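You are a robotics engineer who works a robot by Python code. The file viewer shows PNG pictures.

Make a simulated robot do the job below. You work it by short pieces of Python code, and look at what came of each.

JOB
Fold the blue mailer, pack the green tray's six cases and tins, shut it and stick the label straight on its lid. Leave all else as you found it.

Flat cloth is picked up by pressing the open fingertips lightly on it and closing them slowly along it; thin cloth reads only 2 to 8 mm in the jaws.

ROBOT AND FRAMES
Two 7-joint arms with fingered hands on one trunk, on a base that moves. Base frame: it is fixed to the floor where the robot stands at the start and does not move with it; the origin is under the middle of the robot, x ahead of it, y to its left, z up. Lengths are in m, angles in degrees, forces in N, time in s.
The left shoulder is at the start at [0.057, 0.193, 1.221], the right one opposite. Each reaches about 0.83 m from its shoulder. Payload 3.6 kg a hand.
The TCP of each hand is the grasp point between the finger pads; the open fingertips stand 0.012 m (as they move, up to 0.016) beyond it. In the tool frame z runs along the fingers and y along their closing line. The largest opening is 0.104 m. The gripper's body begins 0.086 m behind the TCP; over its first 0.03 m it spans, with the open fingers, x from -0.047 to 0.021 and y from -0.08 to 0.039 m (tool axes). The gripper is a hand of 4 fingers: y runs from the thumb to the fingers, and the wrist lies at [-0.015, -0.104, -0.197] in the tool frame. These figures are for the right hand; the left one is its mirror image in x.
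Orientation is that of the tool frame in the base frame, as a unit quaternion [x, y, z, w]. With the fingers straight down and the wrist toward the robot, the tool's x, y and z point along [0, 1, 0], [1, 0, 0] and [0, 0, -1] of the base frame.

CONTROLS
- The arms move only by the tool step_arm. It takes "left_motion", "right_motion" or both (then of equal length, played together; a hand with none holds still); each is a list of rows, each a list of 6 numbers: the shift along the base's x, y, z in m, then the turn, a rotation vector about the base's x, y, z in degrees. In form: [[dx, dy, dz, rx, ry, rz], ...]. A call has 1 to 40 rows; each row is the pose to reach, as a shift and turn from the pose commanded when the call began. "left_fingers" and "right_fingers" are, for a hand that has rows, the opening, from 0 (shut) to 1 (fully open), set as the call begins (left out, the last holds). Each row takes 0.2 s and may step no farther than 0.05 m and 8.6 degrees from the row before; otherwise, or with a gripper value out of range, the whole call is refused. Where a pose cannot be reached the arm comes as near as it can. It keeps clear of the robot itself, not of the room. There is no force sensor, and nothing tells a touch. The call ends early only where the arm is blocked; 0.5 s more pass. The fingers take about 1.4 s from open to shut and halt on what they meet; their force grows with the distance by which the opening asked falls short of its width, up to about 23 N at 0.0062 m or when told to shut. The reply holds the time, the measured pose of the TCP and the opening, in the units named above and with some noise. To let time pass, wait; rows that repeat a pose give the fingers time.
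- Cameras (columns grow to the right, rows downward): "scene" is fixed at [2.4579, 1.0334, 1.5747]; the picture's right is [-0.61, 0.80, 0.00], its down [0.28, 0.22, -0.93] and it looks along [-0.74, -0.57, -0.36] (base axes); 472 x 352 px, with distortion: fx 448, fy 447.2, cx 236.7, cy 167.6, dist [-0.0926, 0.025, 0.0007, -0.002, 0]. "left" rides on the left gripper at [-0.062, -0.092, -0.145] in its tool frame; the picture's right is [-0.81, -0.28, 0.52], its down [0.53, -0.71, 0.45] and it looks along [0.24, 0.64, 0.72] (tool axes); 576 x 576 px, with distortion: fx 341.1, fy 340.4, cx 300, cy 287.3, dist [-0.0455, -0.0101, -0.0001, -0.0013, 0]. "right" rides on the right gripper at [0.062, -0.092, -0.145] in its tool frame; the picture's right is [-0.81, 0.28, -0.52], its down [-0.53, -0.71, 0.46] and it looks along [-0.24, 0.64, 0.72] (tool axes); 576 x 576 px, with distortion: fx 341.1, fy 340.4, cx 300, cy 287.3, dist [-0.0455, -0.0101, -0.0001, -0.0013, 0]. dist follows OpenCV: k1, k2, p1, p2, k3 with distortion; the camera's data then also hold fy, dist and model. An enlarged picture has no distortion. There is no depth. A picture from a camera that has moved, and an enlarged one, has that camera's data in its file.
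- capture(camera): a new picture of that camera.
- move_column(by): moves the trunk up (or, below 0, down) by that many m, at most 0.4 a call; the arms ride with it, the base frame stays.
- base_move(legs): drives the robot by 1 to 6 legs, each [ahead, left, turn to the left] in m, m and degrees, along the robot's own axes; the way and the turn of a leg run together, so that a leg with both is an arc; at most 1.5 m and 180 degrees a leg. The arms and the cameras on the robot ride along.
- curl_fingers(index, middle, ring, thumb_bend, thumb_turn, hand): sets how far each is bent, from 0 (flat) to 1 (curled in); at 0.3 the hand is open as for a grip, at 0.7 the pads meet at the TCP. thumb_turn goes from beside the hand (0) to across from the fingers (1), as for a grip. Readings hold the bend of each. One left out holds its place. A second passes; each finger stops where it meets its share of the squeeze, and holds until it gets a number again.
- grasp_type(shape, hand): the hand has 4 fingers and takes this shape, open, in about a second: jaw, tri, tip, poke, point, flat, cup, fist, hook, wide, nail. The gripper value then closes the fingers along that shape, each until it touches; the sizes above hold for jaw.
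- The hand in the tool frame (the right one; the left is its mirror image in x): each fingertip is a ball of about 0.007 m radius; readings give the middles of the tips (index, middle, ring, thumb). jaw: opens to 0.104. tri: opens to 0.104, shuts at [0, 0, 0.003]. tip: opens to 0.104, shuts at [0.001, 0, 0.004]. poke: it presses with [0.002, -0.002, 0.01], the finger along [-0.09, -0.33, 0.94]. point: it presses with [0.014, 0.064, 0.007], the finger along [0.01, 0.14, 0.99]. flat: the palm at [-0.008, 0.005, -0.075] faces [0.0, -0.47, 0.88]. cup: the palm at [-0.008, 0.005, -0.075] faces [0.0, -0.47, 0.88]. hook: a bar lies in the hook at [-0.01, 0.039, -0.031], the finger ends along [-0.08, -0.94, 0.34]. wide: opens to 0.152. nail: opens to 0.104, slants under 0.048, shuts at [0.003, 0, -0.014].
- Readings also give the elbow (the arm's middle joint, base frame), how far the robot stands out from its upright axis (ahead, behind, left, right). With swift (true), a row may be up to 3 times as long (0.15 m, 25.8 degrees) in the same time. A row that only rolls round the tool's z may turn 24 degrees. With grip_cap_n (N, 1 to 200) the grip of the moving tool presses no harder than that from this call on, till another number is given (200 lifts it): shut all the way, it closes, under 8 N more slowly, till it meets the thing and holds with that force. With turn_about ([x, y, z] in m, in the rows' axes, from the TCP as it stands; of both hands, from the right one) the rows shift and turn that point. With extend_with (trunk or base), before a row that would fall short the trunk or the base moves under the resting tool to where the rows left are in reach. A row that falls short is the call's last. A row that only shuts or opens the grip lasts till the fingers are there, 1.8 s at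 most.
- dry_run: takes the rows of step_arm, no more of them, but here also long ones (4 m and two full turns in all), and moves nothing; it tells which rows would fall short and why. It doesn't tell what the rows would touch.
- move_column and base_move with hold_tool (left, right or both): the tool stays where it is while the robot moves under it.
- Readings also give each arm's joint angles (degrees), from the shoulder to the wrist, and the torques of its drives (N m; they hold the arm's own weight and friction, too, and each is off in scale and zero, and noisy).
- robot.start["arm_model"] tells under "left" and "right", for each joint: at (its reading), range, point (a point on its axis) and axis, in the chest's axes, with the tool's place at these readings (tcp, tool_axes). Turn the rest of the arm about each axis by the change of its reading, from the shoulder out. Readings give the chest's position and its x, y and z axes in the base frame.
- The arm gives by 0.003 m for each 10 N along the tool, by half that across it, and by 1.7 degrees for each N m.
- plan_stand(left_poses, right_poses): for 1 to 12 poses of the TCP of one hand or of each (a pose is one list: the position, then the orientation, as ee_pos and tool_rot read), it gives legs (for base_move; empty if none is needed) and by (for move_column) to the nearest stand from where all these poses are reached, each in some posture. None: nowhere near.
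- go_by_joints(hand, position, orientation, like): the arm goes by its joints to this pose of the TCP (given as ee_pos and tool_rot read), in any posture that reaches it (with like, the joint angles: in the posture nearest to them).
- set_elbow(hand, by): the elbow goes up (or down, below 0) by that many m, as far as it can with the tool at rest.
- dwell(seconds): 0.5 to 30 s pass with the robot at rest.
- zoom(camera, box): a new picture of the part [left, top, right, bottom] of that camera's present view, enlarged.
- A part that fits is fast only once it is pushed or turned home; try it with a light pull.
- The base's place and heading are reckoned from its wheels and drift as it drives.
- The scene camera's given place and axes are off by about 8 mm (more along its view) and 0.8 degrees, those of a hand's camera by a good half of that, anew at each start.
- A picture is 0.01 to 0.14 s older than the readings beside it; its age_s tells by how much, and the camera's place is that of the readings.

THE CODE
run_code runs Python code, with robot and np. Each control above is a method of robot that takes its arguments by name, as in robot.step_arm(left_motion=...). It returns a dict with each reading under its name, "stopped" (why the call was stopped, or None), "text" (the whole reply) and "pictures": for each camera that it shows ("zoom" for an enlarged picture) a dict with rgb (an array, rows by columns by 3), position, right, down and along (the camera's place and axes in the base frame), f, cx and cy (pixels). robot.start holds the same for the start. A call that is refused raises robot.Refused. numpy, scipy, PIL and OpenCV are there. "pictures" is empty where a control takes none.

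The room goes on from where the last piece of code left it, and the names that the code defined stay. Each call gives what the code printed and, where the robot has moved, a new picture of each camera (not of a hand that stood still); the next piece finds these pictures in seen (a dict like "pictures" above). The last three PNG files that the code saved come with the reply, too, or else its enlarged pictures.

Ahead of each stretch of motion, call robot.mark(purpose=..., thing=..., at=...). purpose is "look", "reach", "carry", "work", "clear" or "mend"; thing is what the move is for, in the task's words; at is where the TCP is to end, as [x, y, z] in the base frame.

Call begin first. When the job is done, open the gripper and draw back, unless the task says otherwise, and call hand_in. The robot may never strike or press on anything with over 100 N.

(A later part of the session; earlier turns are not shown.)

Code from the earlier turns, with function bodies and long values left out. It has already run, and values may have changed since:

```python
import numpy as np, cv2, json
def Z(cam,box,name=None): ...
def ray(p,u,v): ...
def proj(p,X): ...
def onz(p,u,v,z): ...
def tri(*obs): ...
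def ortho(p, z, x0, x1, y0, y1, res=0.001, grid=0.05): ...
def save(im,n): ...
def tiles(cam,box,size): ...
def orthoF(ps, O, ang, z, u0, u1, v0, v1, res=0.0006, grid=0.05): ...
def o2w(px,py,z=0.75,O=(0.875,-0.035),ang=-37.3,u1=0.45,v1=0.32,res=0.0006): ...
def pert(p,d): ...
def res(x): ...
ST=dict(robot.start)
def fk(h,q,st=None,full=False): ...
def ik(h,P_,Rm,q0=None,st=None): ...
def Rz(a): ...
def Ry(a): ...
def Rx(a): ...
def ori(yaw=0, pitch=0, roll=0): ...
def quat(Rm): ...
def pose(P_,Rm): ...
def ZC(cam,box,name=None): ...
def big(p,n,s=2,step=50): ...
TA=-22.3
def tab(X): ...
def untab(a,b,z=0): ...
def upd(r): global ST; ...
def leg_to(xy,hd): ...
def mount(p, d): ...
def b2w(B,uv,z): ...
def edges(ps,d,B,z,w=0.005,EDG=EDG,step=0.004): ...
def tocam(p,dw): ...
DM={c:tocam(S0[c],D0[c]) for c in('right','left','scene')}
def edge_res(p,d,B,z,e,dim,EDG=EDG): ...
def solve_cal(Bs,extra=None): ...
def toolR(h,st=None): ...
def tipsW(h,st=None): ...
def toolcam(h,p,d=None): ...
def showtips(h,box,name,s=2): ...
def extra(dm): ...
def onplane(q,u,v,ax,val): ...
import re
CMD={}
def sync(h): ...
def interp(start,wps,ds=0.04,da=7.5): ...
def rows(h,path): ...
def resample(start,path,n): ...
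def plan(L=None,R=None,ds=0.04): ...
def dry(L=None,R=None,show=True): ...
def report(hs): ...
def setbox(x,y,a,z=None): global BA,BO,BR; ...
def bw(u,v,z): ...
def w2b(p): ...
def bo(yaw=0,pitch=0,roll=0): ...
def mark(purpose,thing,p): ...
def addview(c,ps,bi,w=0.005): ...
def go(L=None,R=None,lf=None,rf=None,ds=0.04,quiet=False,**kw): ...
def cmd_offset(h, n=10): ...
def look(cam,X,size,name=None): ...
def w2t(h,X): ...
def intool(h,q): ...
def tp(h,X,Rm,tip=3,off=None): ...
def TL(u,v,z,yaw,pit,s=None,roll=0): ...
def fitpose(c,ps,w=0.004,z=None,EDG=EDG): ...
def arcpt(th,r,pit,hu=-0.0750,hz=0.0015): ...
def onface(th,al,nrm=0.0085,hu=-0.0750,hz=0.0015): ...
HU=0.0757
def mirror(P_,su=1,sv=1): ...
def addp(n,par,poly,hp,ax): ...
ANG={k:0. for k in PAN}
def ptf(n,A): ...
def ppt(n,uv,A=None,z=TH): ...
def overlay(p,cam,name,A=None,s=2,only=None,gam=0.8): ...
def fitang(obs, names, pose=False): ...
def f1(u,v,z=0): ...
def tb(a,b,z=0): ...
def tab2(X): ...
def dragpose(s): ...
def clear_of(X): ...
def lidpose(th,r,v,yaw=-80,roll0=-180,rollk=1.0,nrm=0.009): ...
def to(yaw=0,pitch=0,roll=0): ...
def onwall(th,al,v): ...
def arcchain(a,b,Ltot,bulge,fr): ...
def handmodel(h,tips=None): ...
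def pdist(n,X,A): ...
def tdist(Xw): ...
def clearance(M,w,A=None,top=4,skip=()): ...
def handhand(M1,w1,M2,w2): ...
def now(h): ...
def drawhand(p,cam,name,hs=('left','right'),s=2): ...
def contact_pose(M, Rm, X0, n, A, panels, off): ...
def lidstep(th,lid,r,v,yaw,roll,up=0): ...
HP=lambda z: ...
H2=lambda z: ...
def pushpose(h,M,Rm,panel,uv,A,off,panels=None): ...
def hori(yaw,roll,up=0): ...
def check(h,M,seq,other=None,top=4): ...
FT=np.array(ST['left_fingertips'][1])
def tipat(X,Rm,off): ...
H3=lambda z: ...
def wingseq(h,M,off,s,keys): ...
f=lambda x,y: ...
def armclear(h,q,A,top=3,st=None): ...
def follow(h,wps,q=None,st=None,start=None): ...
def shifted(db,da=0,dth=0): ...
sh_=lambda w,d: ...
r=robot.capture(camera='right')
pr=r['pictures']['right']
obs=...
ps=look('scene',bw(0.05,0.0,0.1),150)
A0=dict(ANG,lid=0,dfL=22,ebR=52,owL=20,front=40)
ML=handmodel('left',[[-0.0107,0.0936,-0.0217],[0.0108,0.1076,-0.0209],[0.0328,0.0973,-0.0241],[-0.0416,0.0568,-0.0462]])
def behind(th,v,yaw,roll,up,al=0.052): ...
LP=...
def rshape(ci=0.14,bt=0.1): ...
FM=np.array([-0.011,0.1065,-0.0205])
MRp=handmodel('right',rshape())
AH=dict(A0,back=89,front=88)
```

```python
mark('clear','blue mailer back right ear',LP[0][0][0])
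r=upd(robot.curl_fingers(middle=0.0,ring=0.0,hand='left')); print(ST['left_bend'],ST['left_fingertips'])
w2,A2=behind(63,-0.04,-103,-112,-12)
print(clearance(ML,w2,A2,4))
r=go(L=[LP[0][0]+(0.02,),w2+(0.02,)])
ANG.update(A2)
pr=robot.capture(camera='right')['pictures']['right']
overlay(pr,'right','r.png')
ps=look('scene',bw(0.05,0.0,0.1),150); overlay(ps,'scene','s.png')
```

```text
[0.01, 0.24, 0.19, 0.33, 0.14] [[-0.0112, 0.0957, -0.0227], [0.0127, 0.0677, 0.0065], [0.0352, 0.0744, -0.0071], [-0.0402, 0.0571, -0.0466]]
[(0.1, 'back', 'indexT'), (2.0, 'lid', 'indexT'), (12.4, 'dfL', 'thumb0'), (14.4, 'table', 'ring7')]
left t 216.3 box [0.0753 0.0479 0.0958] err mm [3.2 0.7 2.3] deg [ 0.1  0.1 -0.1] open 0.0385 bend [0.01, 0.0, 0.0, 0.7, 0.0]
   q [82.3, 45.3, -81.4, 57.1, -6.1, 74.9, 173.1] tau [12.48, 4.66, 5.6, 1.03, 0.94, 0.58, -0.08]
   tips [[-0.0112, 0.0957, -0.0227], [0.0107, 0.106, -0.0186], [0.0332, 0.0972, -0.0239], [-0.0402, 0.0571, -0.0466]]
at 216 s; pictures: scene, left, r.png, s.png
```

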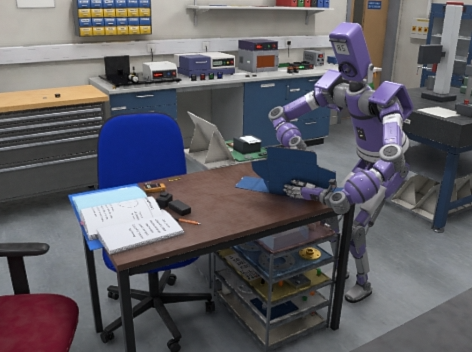

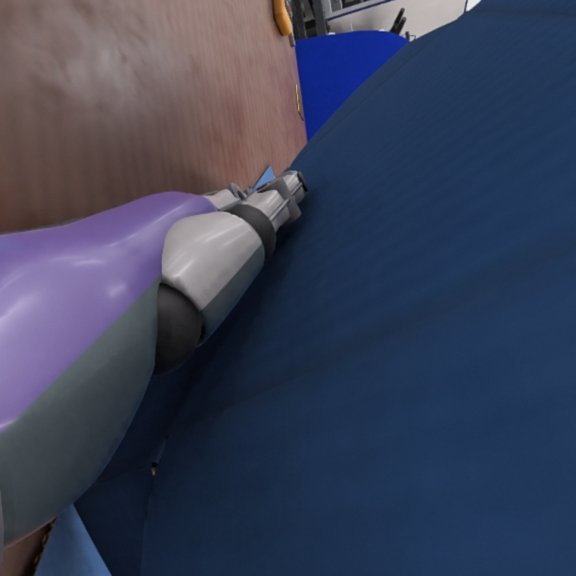

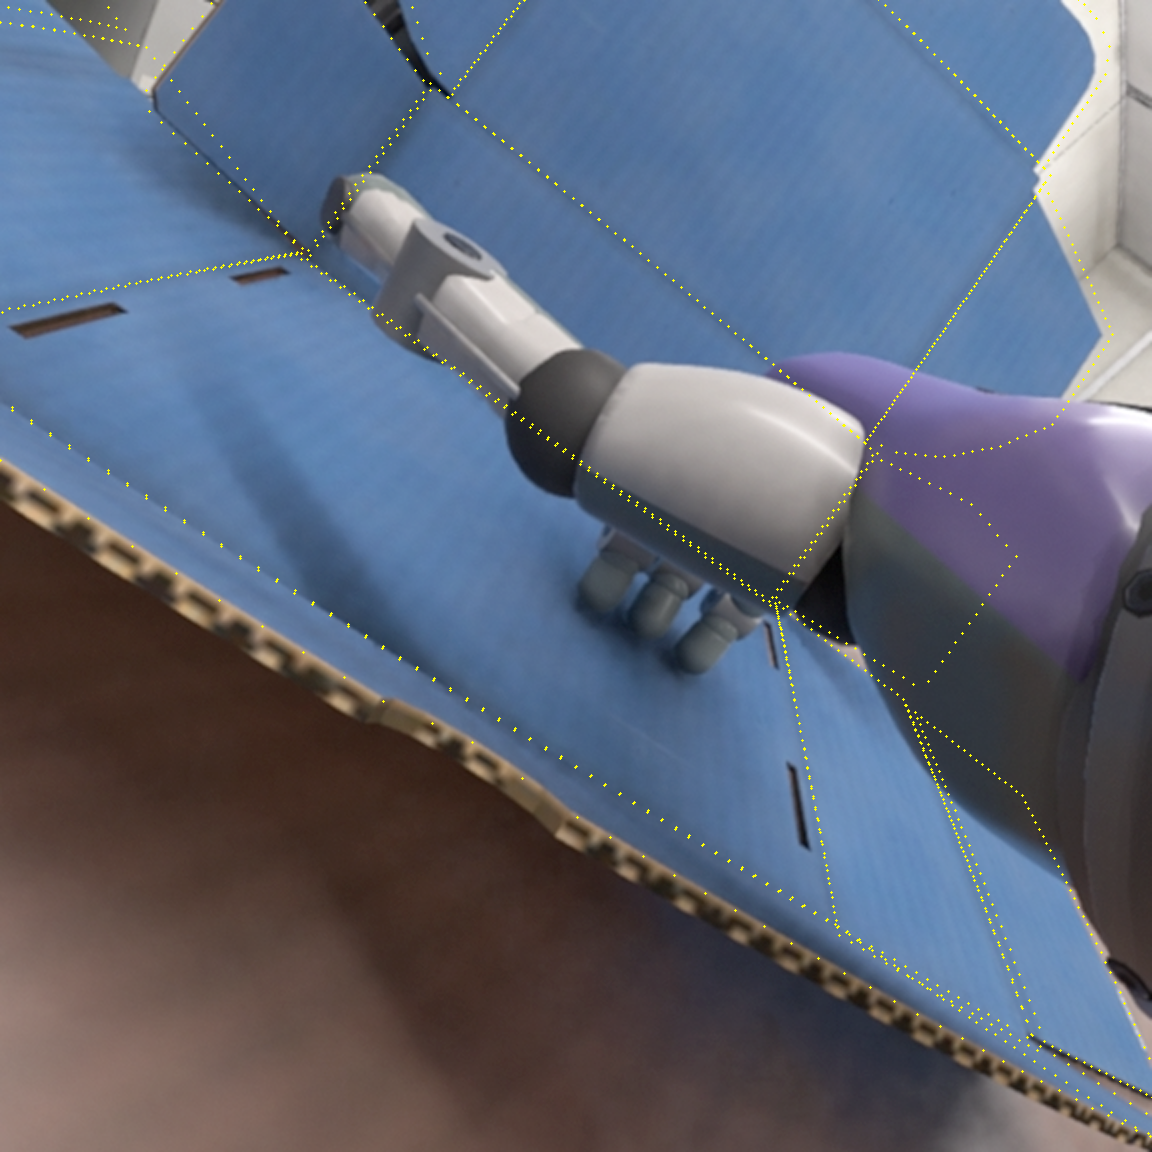

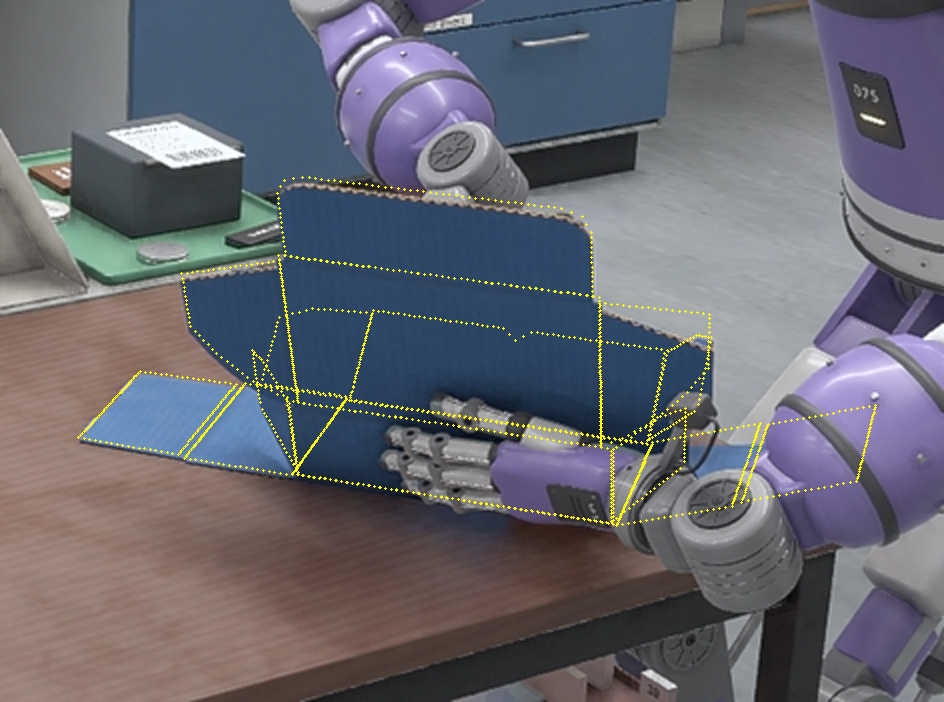

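```python
ANG.update(owL=6,dfL=2,ebL=58,back=62,front=40,ebR=55)
AH=dict(ANG,back=89,front=88)
def phold(yaw,up,r_=0.036,ext=0.016,dz=0.0,A=None):
    Rm=hori(yaw,0,up); X=BO+BR@ppt('ebR',(0.153,-0.1153-r_),A or AH,z=0.0015)[0]; fd=Rm@np.array([0,0.88,0.47])
    return tipat(X+fd*ext+np.array([0,0,0.0085+dz]),Rm,FM)
PH=phold(-12,-17)
c=CMD['right']; up1=sh_(c,(0,0,0.085)); up2=sh_(PH,(-0.055,0,0.06))
mid_=(up1[0]+BR@np.array([-0.012,-0.02,0.012]),c[1])
t=dry(R=[up1,mid_,up2,sh_(PH,(-0.055,0,0.012)),sh_(PH,(0,0,0.012)),PH])
print(clearance(handmodel('right'),mid_,ANG,3),clearance(MRp,mid_,ANG,3),clearance(MRp,up2,ANG,3),clearance(MRp,sh_(PH,(-0.055,0,0.012)),ANG,4))
if t.startswith('every'):
    mark('reach','blue mailer front wall',up2[0])
    r=go(R=[sh_(c,(0,0,0.05)),mid_],quiet=True)
    r=upd(robot.curl_fingers(index=0.14,middle=0.0,ring=0.0,thumb_bend=0.08,thumb_turn=1.0,hand='right')); print(ST['right_bend'],ST['right_fingertips'])
    r=go(R=[up2+(0.02,)])
```

```text
every row is in reach
[(91.3, 'base', 'indexT'), (94.3, 'table', 'indexT'), (94.6, 'ebR', 'ring7')] [(18.3, 'front', 'thumbT'), (53.1, 'efR', 'thumbT'), (73.4, 'table', 'thumbT')] [(53.2, 'front', 'thumbT'), (61.0, 'efR', 'thumbT'), (67.3, 'ebR', 'middleT')] [(25.7, 'front', 'thumb6'), (36.5, 'efR', 'thumb6'), (39.9, 'ebR', 'middleT'), (46.6, 'table', 'thumbT')]
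[0.3, 0.26, 0.27, 0.0, 0.29] [[0.0071, 0.0614, -0.0011], [-0.0105, 0.0673, 0.0006], [-0.0296, 0.0653, -0.003], [0.0875, -0.063, -0.0439]]
right t 220.4 box [-0.088  -0.1072  0.1038] err mm [0.6 0.3 1.1] deg [ 0.2 -0.1  0.1] open 0.1421 bend [0.14, 0.05, 0.03, 0.17, 0.72]
   q [98.4, 55.3, -86.6, 133.5, 28.0, -60.0, 63.2] tau [12.77, 1.48, 6.51, 1.95, -0.67, 0.37, -0.03]
   tips [[0.0088, 0.0795, -0.0091], [-0.0114, 0.099, -0.0126], [-0.0314, 0.0952, -0.0229], [0.0389, -0.0742, -0.01]]
at 220 s; pictures: scene, right
```

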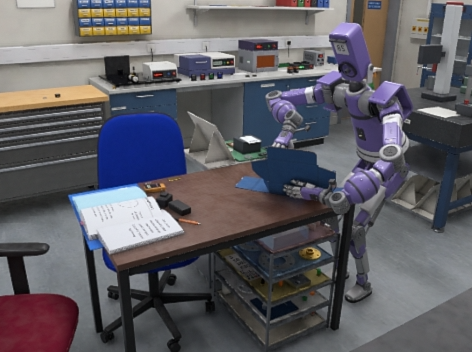

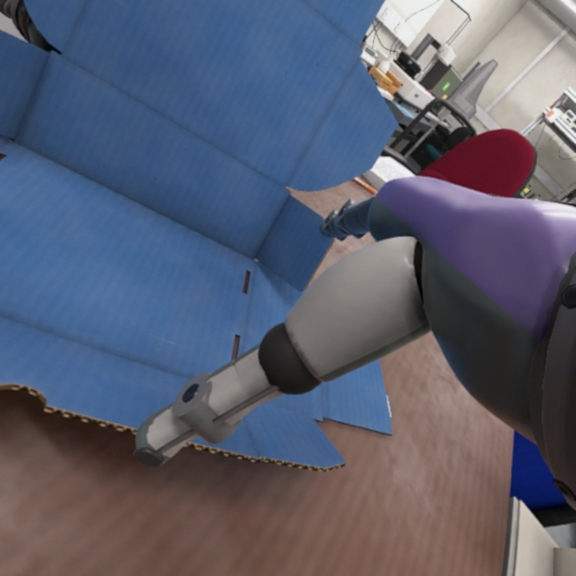

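```python
def tipsnow(h,store=True):
    D=[]
    rng=np.random.default_rng(0)
    for i in range(4):
        s=rng.uniform(-0.001,0.001,3)+[0,0,0.002]
        t=robot.dry_run(**{h+'_motion':[[float(a) for a in s]+[0,0,0]]})['text']
        D.append(np.array(json.loads(re.search(r'\(base frame\): (\[\[.*?\]\])',t).group(1)))-s)
    T_=(np.mean(D,0)-CMD[h][0])@CMD[h][1]
    if store: ST[h+'_fingertips']=np.round(T_,4).tolist()
    return np.round(T_,4)
print(tipsnow('right'))
pr=robot.capture(camera='right')['pictures']['right']
overlay(pr,'right','r.png'); drawhand(pr,'right','h.png',hs=('right',))
```

```text
[[ 0.0087  0.0803 -0.0087]
 [-0.0113  0.0992 -0.0131]
 [-0.0319  0.0954 -0.022 ]
 [ 0.039  -0.0735 -0.0095]]
at 220 s; pictures: scene, r.png, h.png
```

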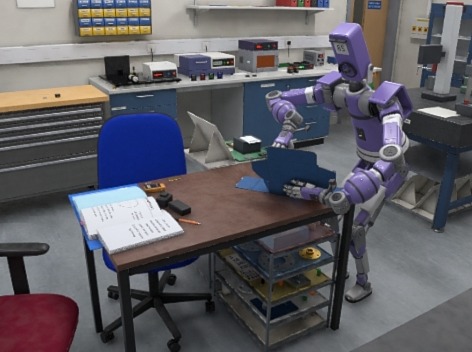

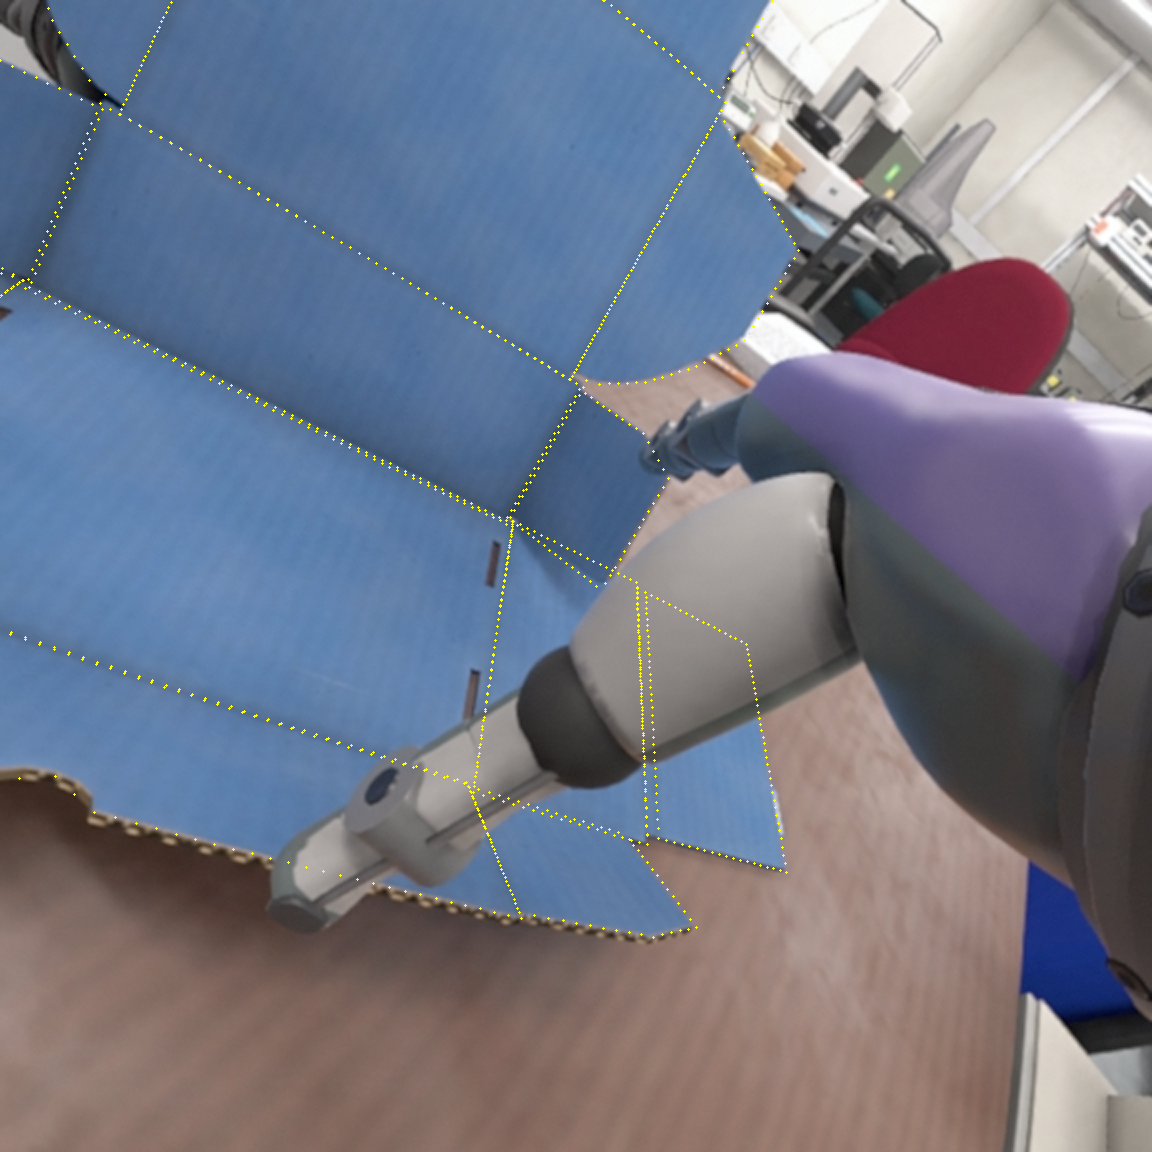

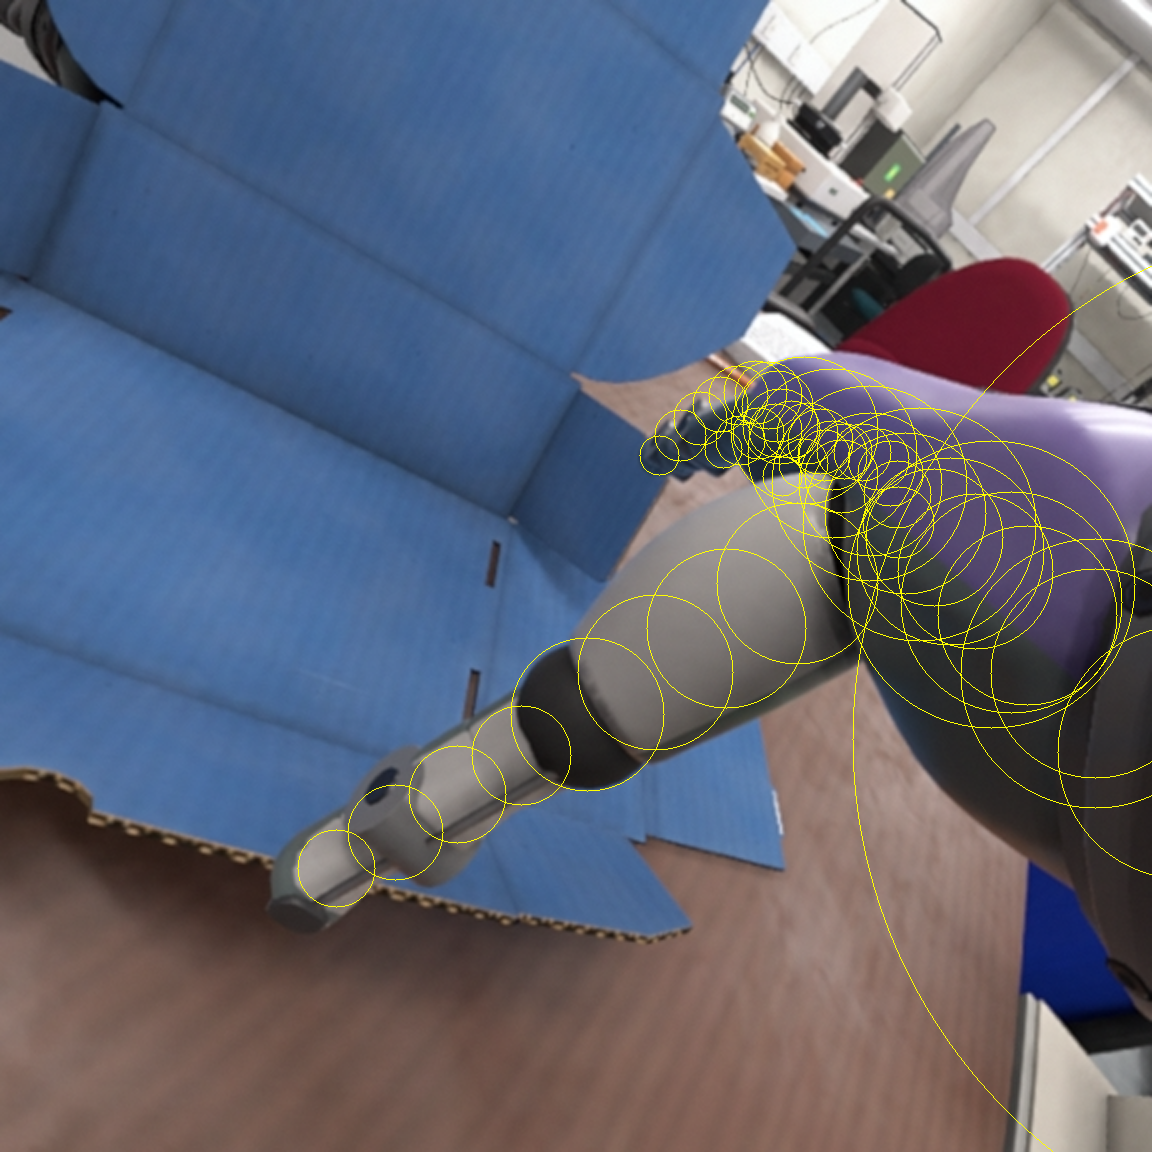

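```python
w=sh_(PH,(-0.045,0,0.010))
MRc=handmodel('right')
print(clearance(MRc,w,ANG,3),clearance(MRp,w,ANG,3))
mark('reach','blue mailer front wall',w[0])
r=go(R=[w+(0.008,)])
print(np.round(w2b(tipsW('right')),3))
pr=robot.capture(camera='right')['pictures']['right']
overlay(pr,'right','r.png')
```

```text
[(-4.2, 'front', 'thumb6'), (32.2, 'ebR', 'middleT'), (41.0, 'table', 'thumbT')] [(15.7, 'front', 'thumb6'), (28.9, 'efR', 'thumb6'), (30.9, 'ebR', 'middleT')]
right t 222.3 box [-0.0788 -0.1079  0.0525] err mm [-0.2 -0.4 -0.2] deg [ 0.2 -0.1  0.3] open 0.142 bend [0.14, 0.0, 0.0, 0.11, 0.98]
   q [92.5, 52.4, -89.1, 127.1, 19.7, -55.4, 64.9] tau [12.11, 2.55, 6.52, 2.98, -0.71, 0.4, 0.03]
   tips [[0.0088, 0.0795, -0.0091], [-0.0109, 0.1067, -0.0208], [-0.0324, 0.0976, -0.024], [0.0016, -0.076, -0.0058]]
[[-0.002 -0.115  0.077]
 [ 0.018 -0.139  0.093]
 [ 0.004 -0.158  0.095]
 [-0.153 -0.091  0.044]]
at 222 s; pictures: scene, right, r.png
```

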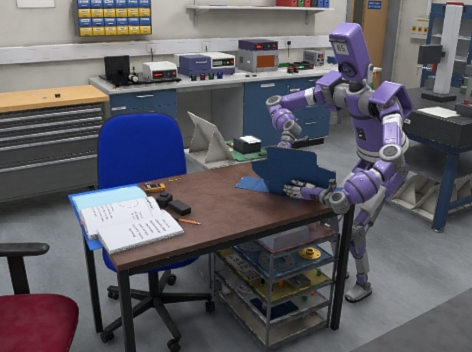

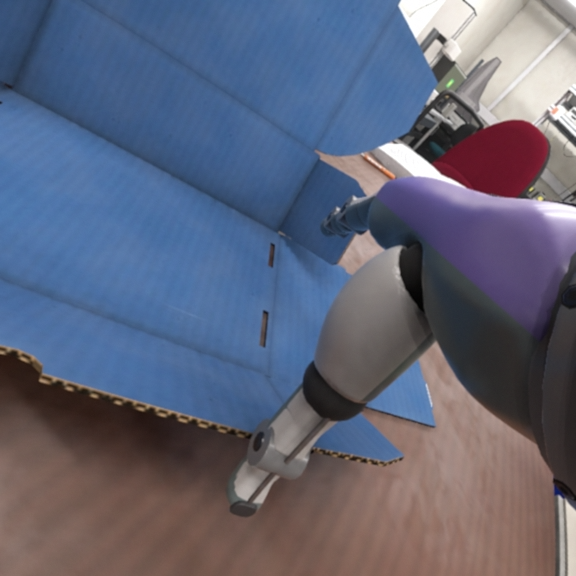

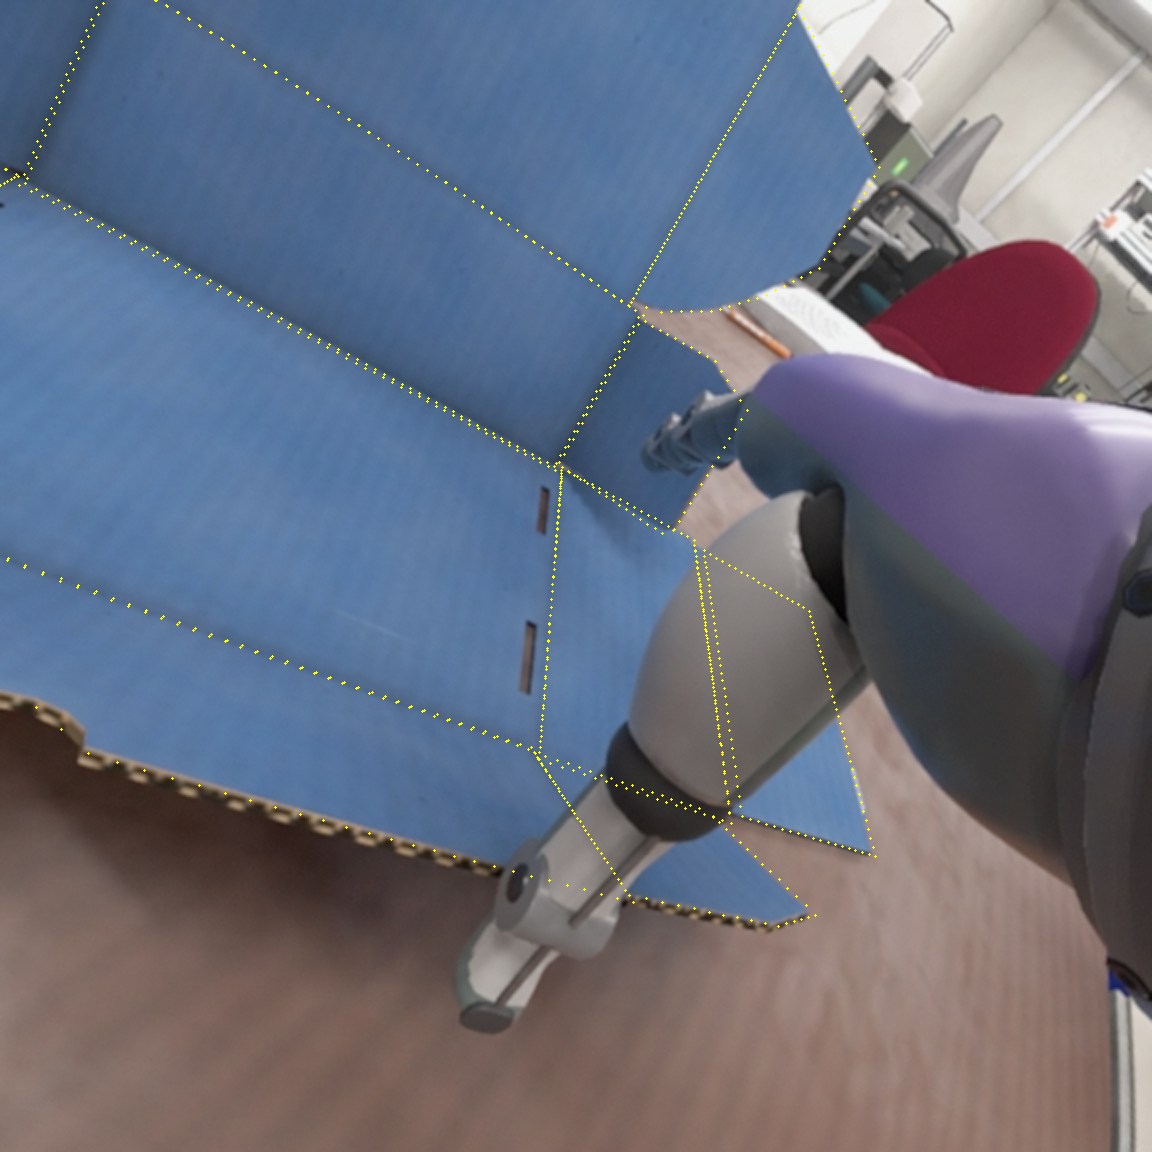

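```python
def hm2(h,tips=None):
    nm,Pp,r=handmodel(h,tips); r=r.copy(); Pp=Pp.copy()
    for i,n in enumerate(nm):
        if n in('thumb0','thumb1','thumb2'): r[i]=0.0155; Pp[i]+=np.array([0,0.003,0.001])
        if n=='thumb3': r[i]=0.012
        if n in('thumb5','thumb6'): r[i]=0.0095
    return nm,Pp,r
MRc=hm2('right')
q_=mount(pr,DM['right']); im=cv2.resize(pr['rgb'],None,fx=2,fy=2,interpolation=cv2.INTER_CUBIC); w=now('right')
for n,x,rr in zip(MRc[0],MRc[1]@w[1].T+w[0],MRc[2]):
    if n.startswith(('thumb','index')):
        z=(x-q_['position'])@q_['along']; c=proj(q_,x)[0]; cv2.circle(im,(int(c[0]*2),int(c[1]*2)),int(rr/z*q_['f']*2),(255,255,0),1)
save(im,'h.png')
def wallang(M,w):
    for th in np.arange(60,110,0.5):
        A=dict(AH,front=th); nm,Pp,r=M; X=w2b(Pp@w[1].T+w[0]); idx=[i for i,n in enumerate(nm) if n.startswith('thumb')]
        # wall swings in from outside: find the angle at which it clears the thumb on the inner side
        d=pdist('front',X[idx],A)-r[idx]
        if d.min()>0 and th>62: return th,nm[idx[int(np.argmin(d))]]
for yaw in(-5,-12):
  for up in(-17,-21):
    for r_,ext in((0.036,0.016),(0.042,0.012)):
        w=phold(yaw,up,r_,ext,dz=-0.008)
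        print(yaw,up,r_,ext,wallang(MRc,w),np.round(w2b(w[0]+np.array(ST['right_fingertips'])@w[1].T),3).tolist(),clearance(MRc,w,AH,3,skip=('front',)))
```

```text
-5 -17 0.036 0.016 (np.float64(95.0), 'thumb2') [[0.04, -0.115, 0.059], [0.063, -0.137, 0.075], [0.052, -0.158, 0.077], [-0.112, -0.109, 0.026]] [(-4.0, 'efR', 'thumb2'), (-3.8, 'ebR', 'middle7'), (16.3, 'dfR', 'middleT')]
-5 -17 0.042 0.012 (np.float64(88.5), 'thumb2') [[0.032, -0.119, 0.06], [0.054, -0.14, 0.077], [0.043, -0.161, 0.078], [-0.121, -0.112, 0.027]] [(-2.9, 'ebR', 'middle7'), (1.5, 'efR', 'thumb2'), (20.1, 'table', 'thumbT')]
-5 -21 0.036 0.016 (np.float64(89.5), 'thumb2') [[0.039, -0.115, 0.059], [0.063, -0.137, 0.074], [0.051, -0.158, 0.076], [-0.115, -0.109, 0.037]] [(-4.1, 'ebR', 'middle7'), (3.2, 'efR', 'thumb2'), (16.4, 'dfR', 'middle7')]
-5 -21 0.042 0.012 (np.float64(78.5), 'thumb3') [[0.03, -0.118, 0.061], [0.054, -0.14, 0.076], [0.043, -0.161, 0.078], [-0.124, -0.112, 0.039]] [(-3.1, 'ebR', 'middle7'), (7.4, 'efR', 'thumb2'), (23.0, 'dfR', 'middleT')]
-12 -17 0.036 0.016 (np.float64(97.5), 'thumb2') [[0.043, -0.115, 0.059], [0.063, -0.139, 0.075], [0.049, -0.158, 0.077], [-0.107, -0.09, 0.026]] [(-3.4, 'ebR', 'middle7'), (8.5, 'efR', 'thumb2'), (16.7, 'dfR', 'middle7')]
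-12 -17 0.042 0.012 (np.float64(91.5), 'thumb2') [[0.034, -0.117, 0.06], [0.054, -0.142, 0.077], [0.04, -0.161, 0.078], [-0.116, -0.093, 0.027]] [(-2.9, 'ebR', 'middle7'), (8.5, 'efR', 'thumb2'), (20.1, 'table', 'thumbT')]
-12 -21 0.036 0.016 (np.float64(92.5), 'thumb2') [[0.041, -0.114, 0.059], [0.062, -0.139, 0.074], [0.049, -0.158, 0.076], [-0.111, -0.089, 0.037]] [(-3.6, 'ebR', 'middle7'), (12.7, 'efR', 'thumb2'), (16.7, 'dfR', 'middle7')]
-12 -21 0.042 0.012 (np.float64(82.5), 'thumb3') [[0.033, -0.117, 0.061], [0.054, -0.142, 0.076], [0.04, -0.161, 0.078], [-0.119, -0.092, 0.039]] [(-3.1, 'ebR', 'middle7'), (13.0, 'efR', 'thumb2'), (23.7, 'dfR', 'middleT')]
at 222 s; pictures: h.png
```

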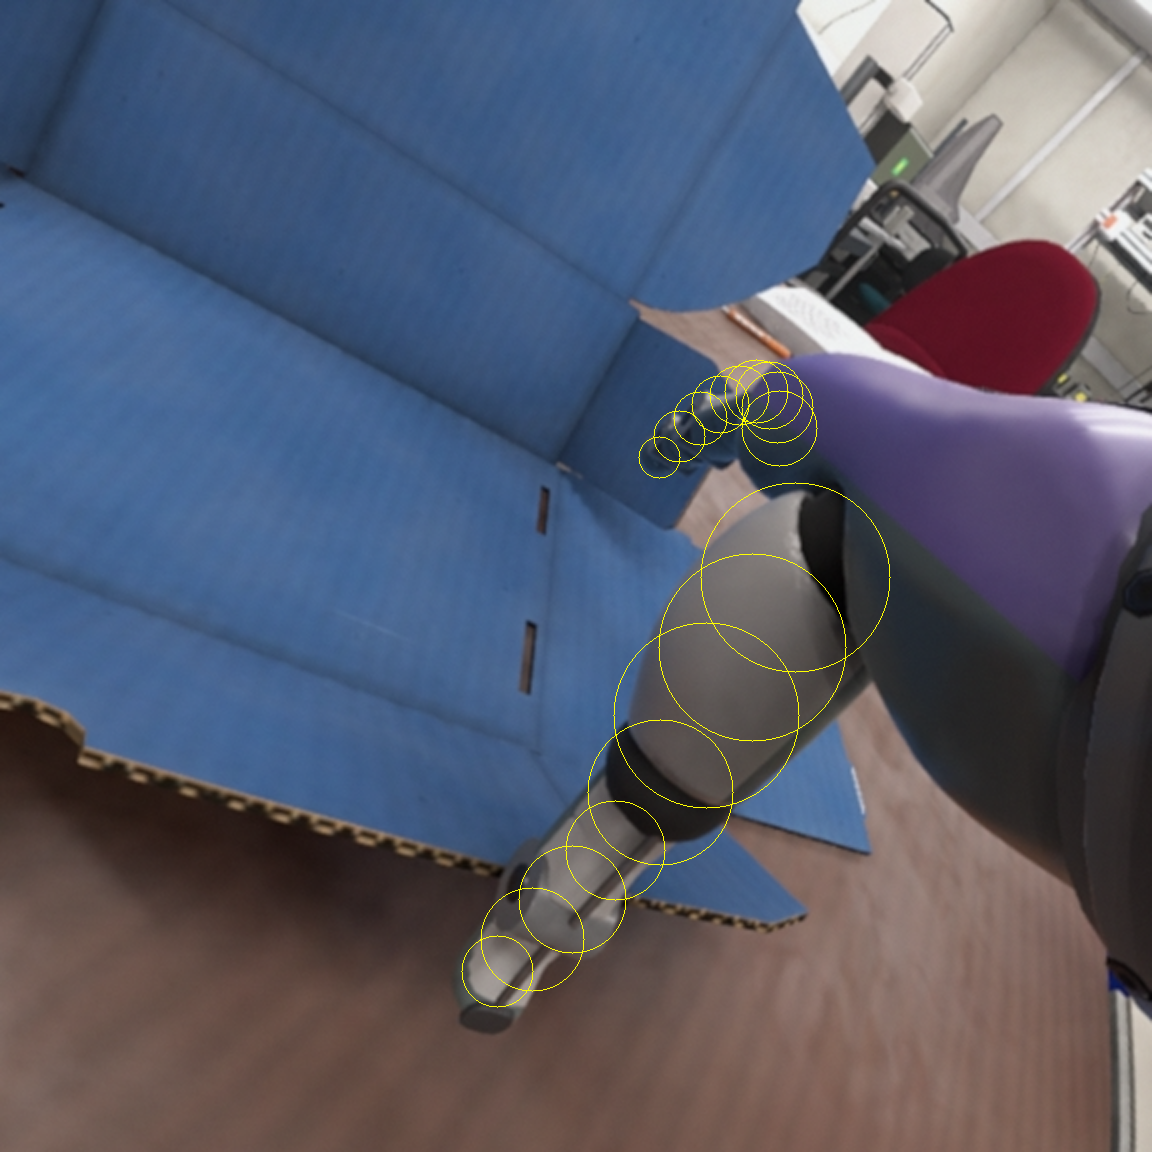

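```python
def sub(start,wps,n):
    out=[]; cur=start
    for w in wps: out+=resample(cur,[w[:2]],n); cur=w[:2]
    return [o+(1.0,) for o in out]
A0=dict(ANG)
PH=phold(-10,-20,0.039,0.015)
c=CMD['right']
RW=[sh_(c,(0.013,0,0.009)),sh_(c,(0.025,0,0.016)),sh_(PH,(-0.002,0,0.016)),sh_(PH,(0,0,0.004))]
LW=[behind(68,-0.08,-102,-106,-12)[0],behind(77,-0.09,-101,-99,-13)[0],behind(87,-0.09,-99,-91,-15)[0],behind(89,-0.09,-98,-90,-15)[0]]
for w in RW: print(wallang(MRc,w),np.round(w2b(w[0]+np.array(ST['right_fingertips'])@w[1].T),3).tolist())
t=dry(L=LW,R=RW)
if t.startswith('every'):
    mark('work','blue mailer front and back walls',RW[-1][0])
    r=go(L=sub(CMD['left'],LW,3),R=sub(CMD['right'],RW,3))
    ANG.update(back=88,front=85)
    pr=robot.capture(camera='right')['pictures']['right']
    overlay(pr,'right','r.png')
    ps=look('scene',bw(0.05,0.0,0.1),150); overlay(ps,'scene','s.png')
```

```text
(np.float64(62.5), 'thumb5') [[0.011, -0.115, 0.086], [0.031, -0.139, 0.102], [0.017, -0.158, 0.104], [-0.139, -0.09, 0.053]]
(np.float64(62.5), 'thumb6') [[0.023, -0.115, 0.093], [0.043, -0.139, 0.109], [0.029, -0.158, 0.111], [-0.127, -0.09, 0.06]]
(np.float64(73.5), 'thumb5') [[0.036, -0.116, 0.084], [0.057, -0.14, 0.099], [0.044, -0.16, 0.101], [-0.117, -0.097, 0.059]]
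(np.float64(78.5), 'thumb4') [[0.038, -0.116, 0.072], [0.059, -0.14, 0.087], [0.046, -0.16, 0.089], [-0.115, -0.097, 0.047]]
every row is in reach
left t 225.2 box [ 0.0386 -0.0027  0.0874] err mm [ 5.3 -0.7  1.7] deg [-0.  -0.5  1. ] open 0.0395 bend [0.0, 0.0, 0.0, 0.7, 0.0]
   q [86.4, 48.1, -82.7, 74.8, -17.1, 52.0, 165.8] tau [9.82, 1.65, 4.8, 4.57, 0.23, 1.36, -0.09]
   tips [[-0.0125, 0.0979, -0.0267], [0.0119, 0.1098, -0.0242], [0.0335, 0.1004, -0.0274], [-0.0402, 0.0571, -0.0466]]
right t 225.2 box [-0.0426 -0.1095  0.0541] err mm [-2.4  1.9  2.5] deg [0.2 1.1 0.4] open 0.1465 bend [0.14, 0.0, 0.0, 0.0, 0.97]
   q [98.2, 45.7, -89.9, 118.3, 31.2, -54.7, 58.3] tau [13.42, -0.07, 6.52, 0.16, -1.47, 1.11, 0.08]
   tips [[0.0088, 0.0795, -0.0091], [-0.0109, 0.1067, -0.0208], [-0.0324, 0.0976, -0.024], [0.0024, -0.0805, -0.0106]]
at 225 s; pictures: scene, right, left, r.png, s.png
```

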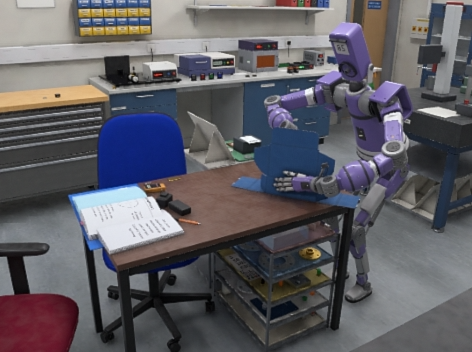

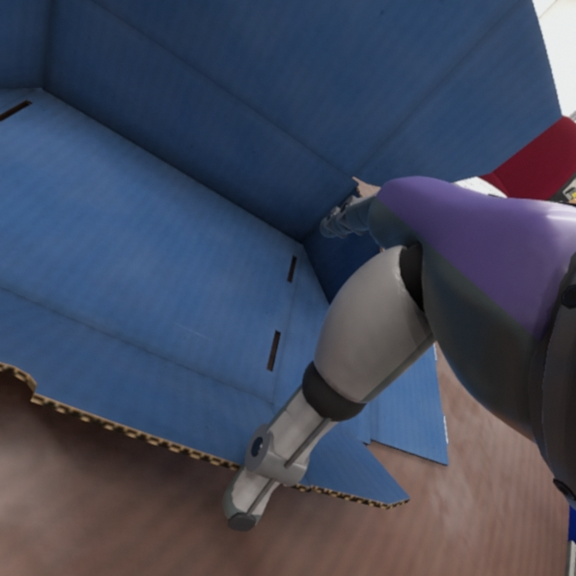

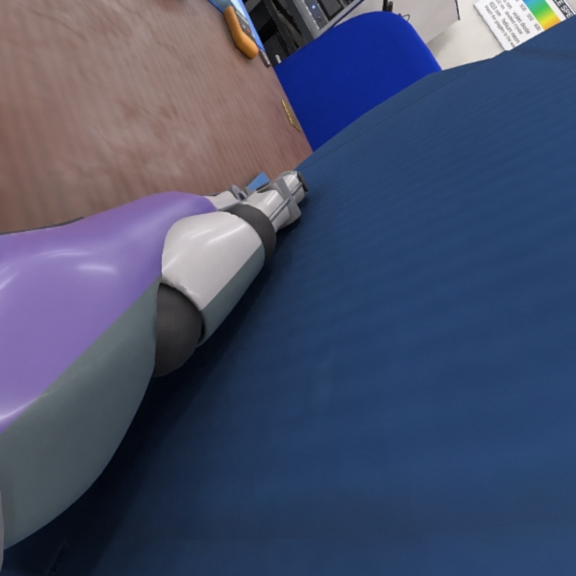

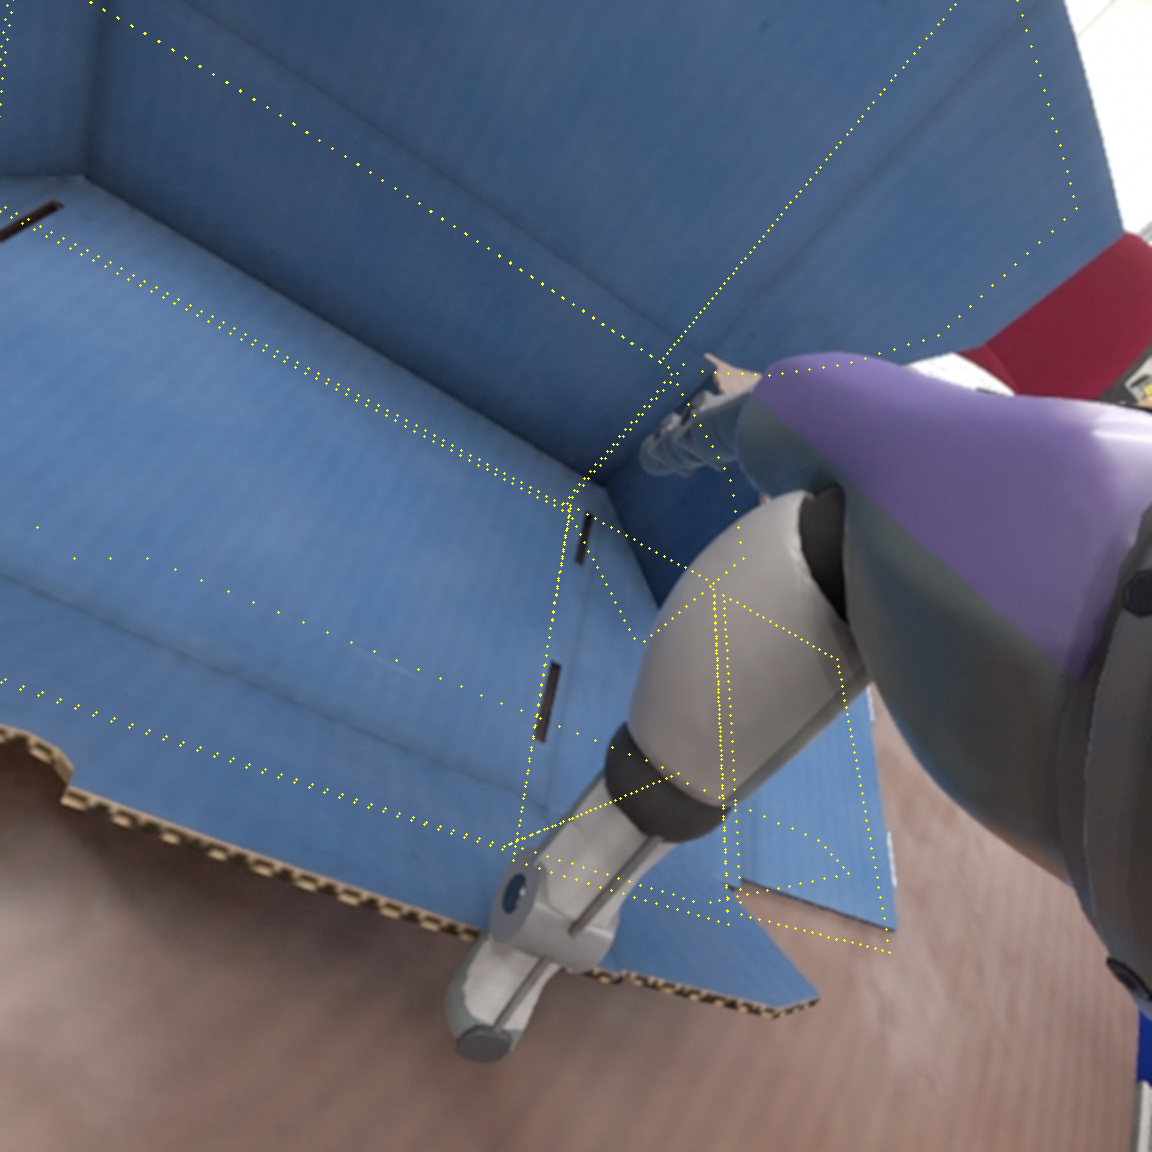

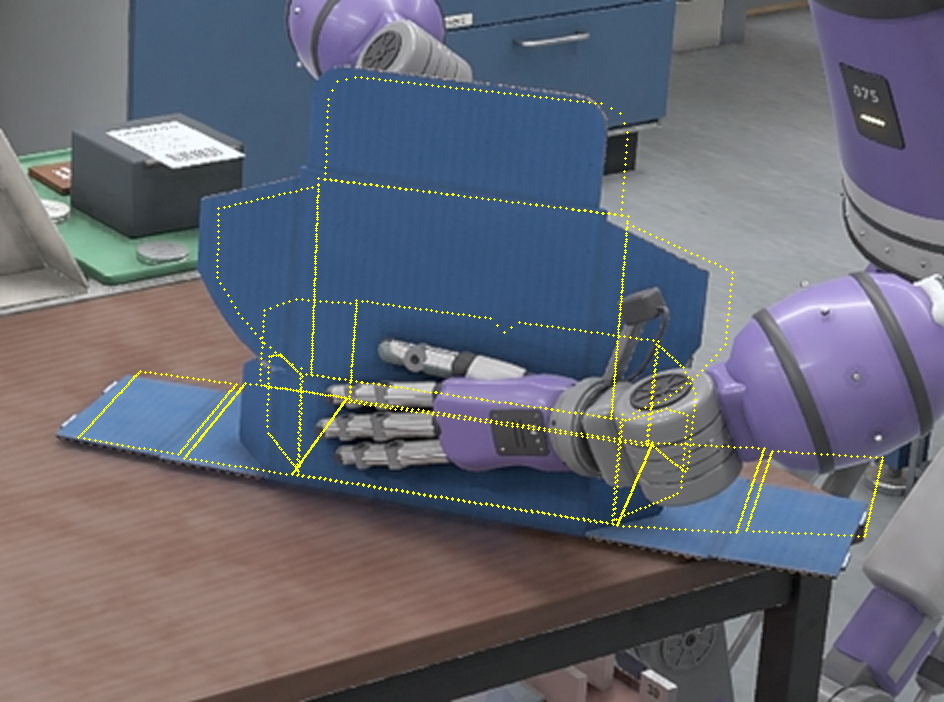

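```python
obs=[(pr,'right','base',(0.0406,-0.112),f(584,538)),(pr,'right','base',(-0.0406,-0.112),f(549,702)),(pr,'right','base',(0.0742,0.1138),f(86,177)),(pr,'right','base',(0.0742,-0.1138),f(604,484)),
(pr,'right','iwR',(-0.0712,-0.2857),f(896,930)),(pr,'right','lid',(0.157,-0.1075),f(706,355)),(pr,'right','front',(-0.1577,-0.011),f(64,797)),(pr,'right','efR',(-0.14,-0.1878),f(819,999)),(pr,'right','efR',(-0.152,-0.163),f(778,1014)),(pr,'right','dfR',(0.222,-0.1794),f(1124,236))]
ANG['front']=40
fitang(obs,['back','front','lid'],pose=True)
print(tab2(BO),BA-TA)
overlay(pr,'right','r.png'); MRc=hm2('right')
print(np.round(w2b(tipsW('right')),3),np.round(w2b(tipsW('left')),3),clearance(MRc,now('right'),ANG,4),clearance(handmodel('left'),now('left'),ANG,4))
print(np.round(ppt('front',(-0.1577,-0.09),z=0.0),4))
pz=Z('right',[190,400,350,560],'a.png')
```

```text
{'back': np.float64(87.7), 'front': np.float64(40.6), 'lid': np.float64(-0.8)} [ 27.6 -13.9  -3.6] res [  1.    1.9   1.7  -2.2   8.4   9.5  -2.2   5.8   1.8   0.2  -3.6   2.4   5.2  -0.7  -1.2   1.8  -3.8   1.  -83.6  52.2]
[0.2237 0.437  0.    ] 36.83956355322985
[[ 0.014 -0.099  0.073]
 [ 0.038 -0.122  0.088]
 [ 0.026 -0.142  0.09 ]
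 [-0.145 -0.089  0.055]] [[ 0.075 -0.067  0.081]
 [ 0.079 -0.072  0.054]
 [ 0.078 -0.057  0.036]
 [ 0.076 -0.03   0.119]] [(-1.2, 'front', 'thumbT'), (8.4, 'ebR', 'ringT'), (20.5, 'efR', 'thumbT'), (33.1, 'dfR', 'middleT')] [(-11.4, 'dfL', 'ringw'), (-9.5, 'lid', 'thumb0'), (-7.0, 'back', 'middleT'), (-2.1, 'ebL', 'ringw')]
[[-0.139  -0.09    0.0537]]
at 225 s; pictures: r.png, a.png
```

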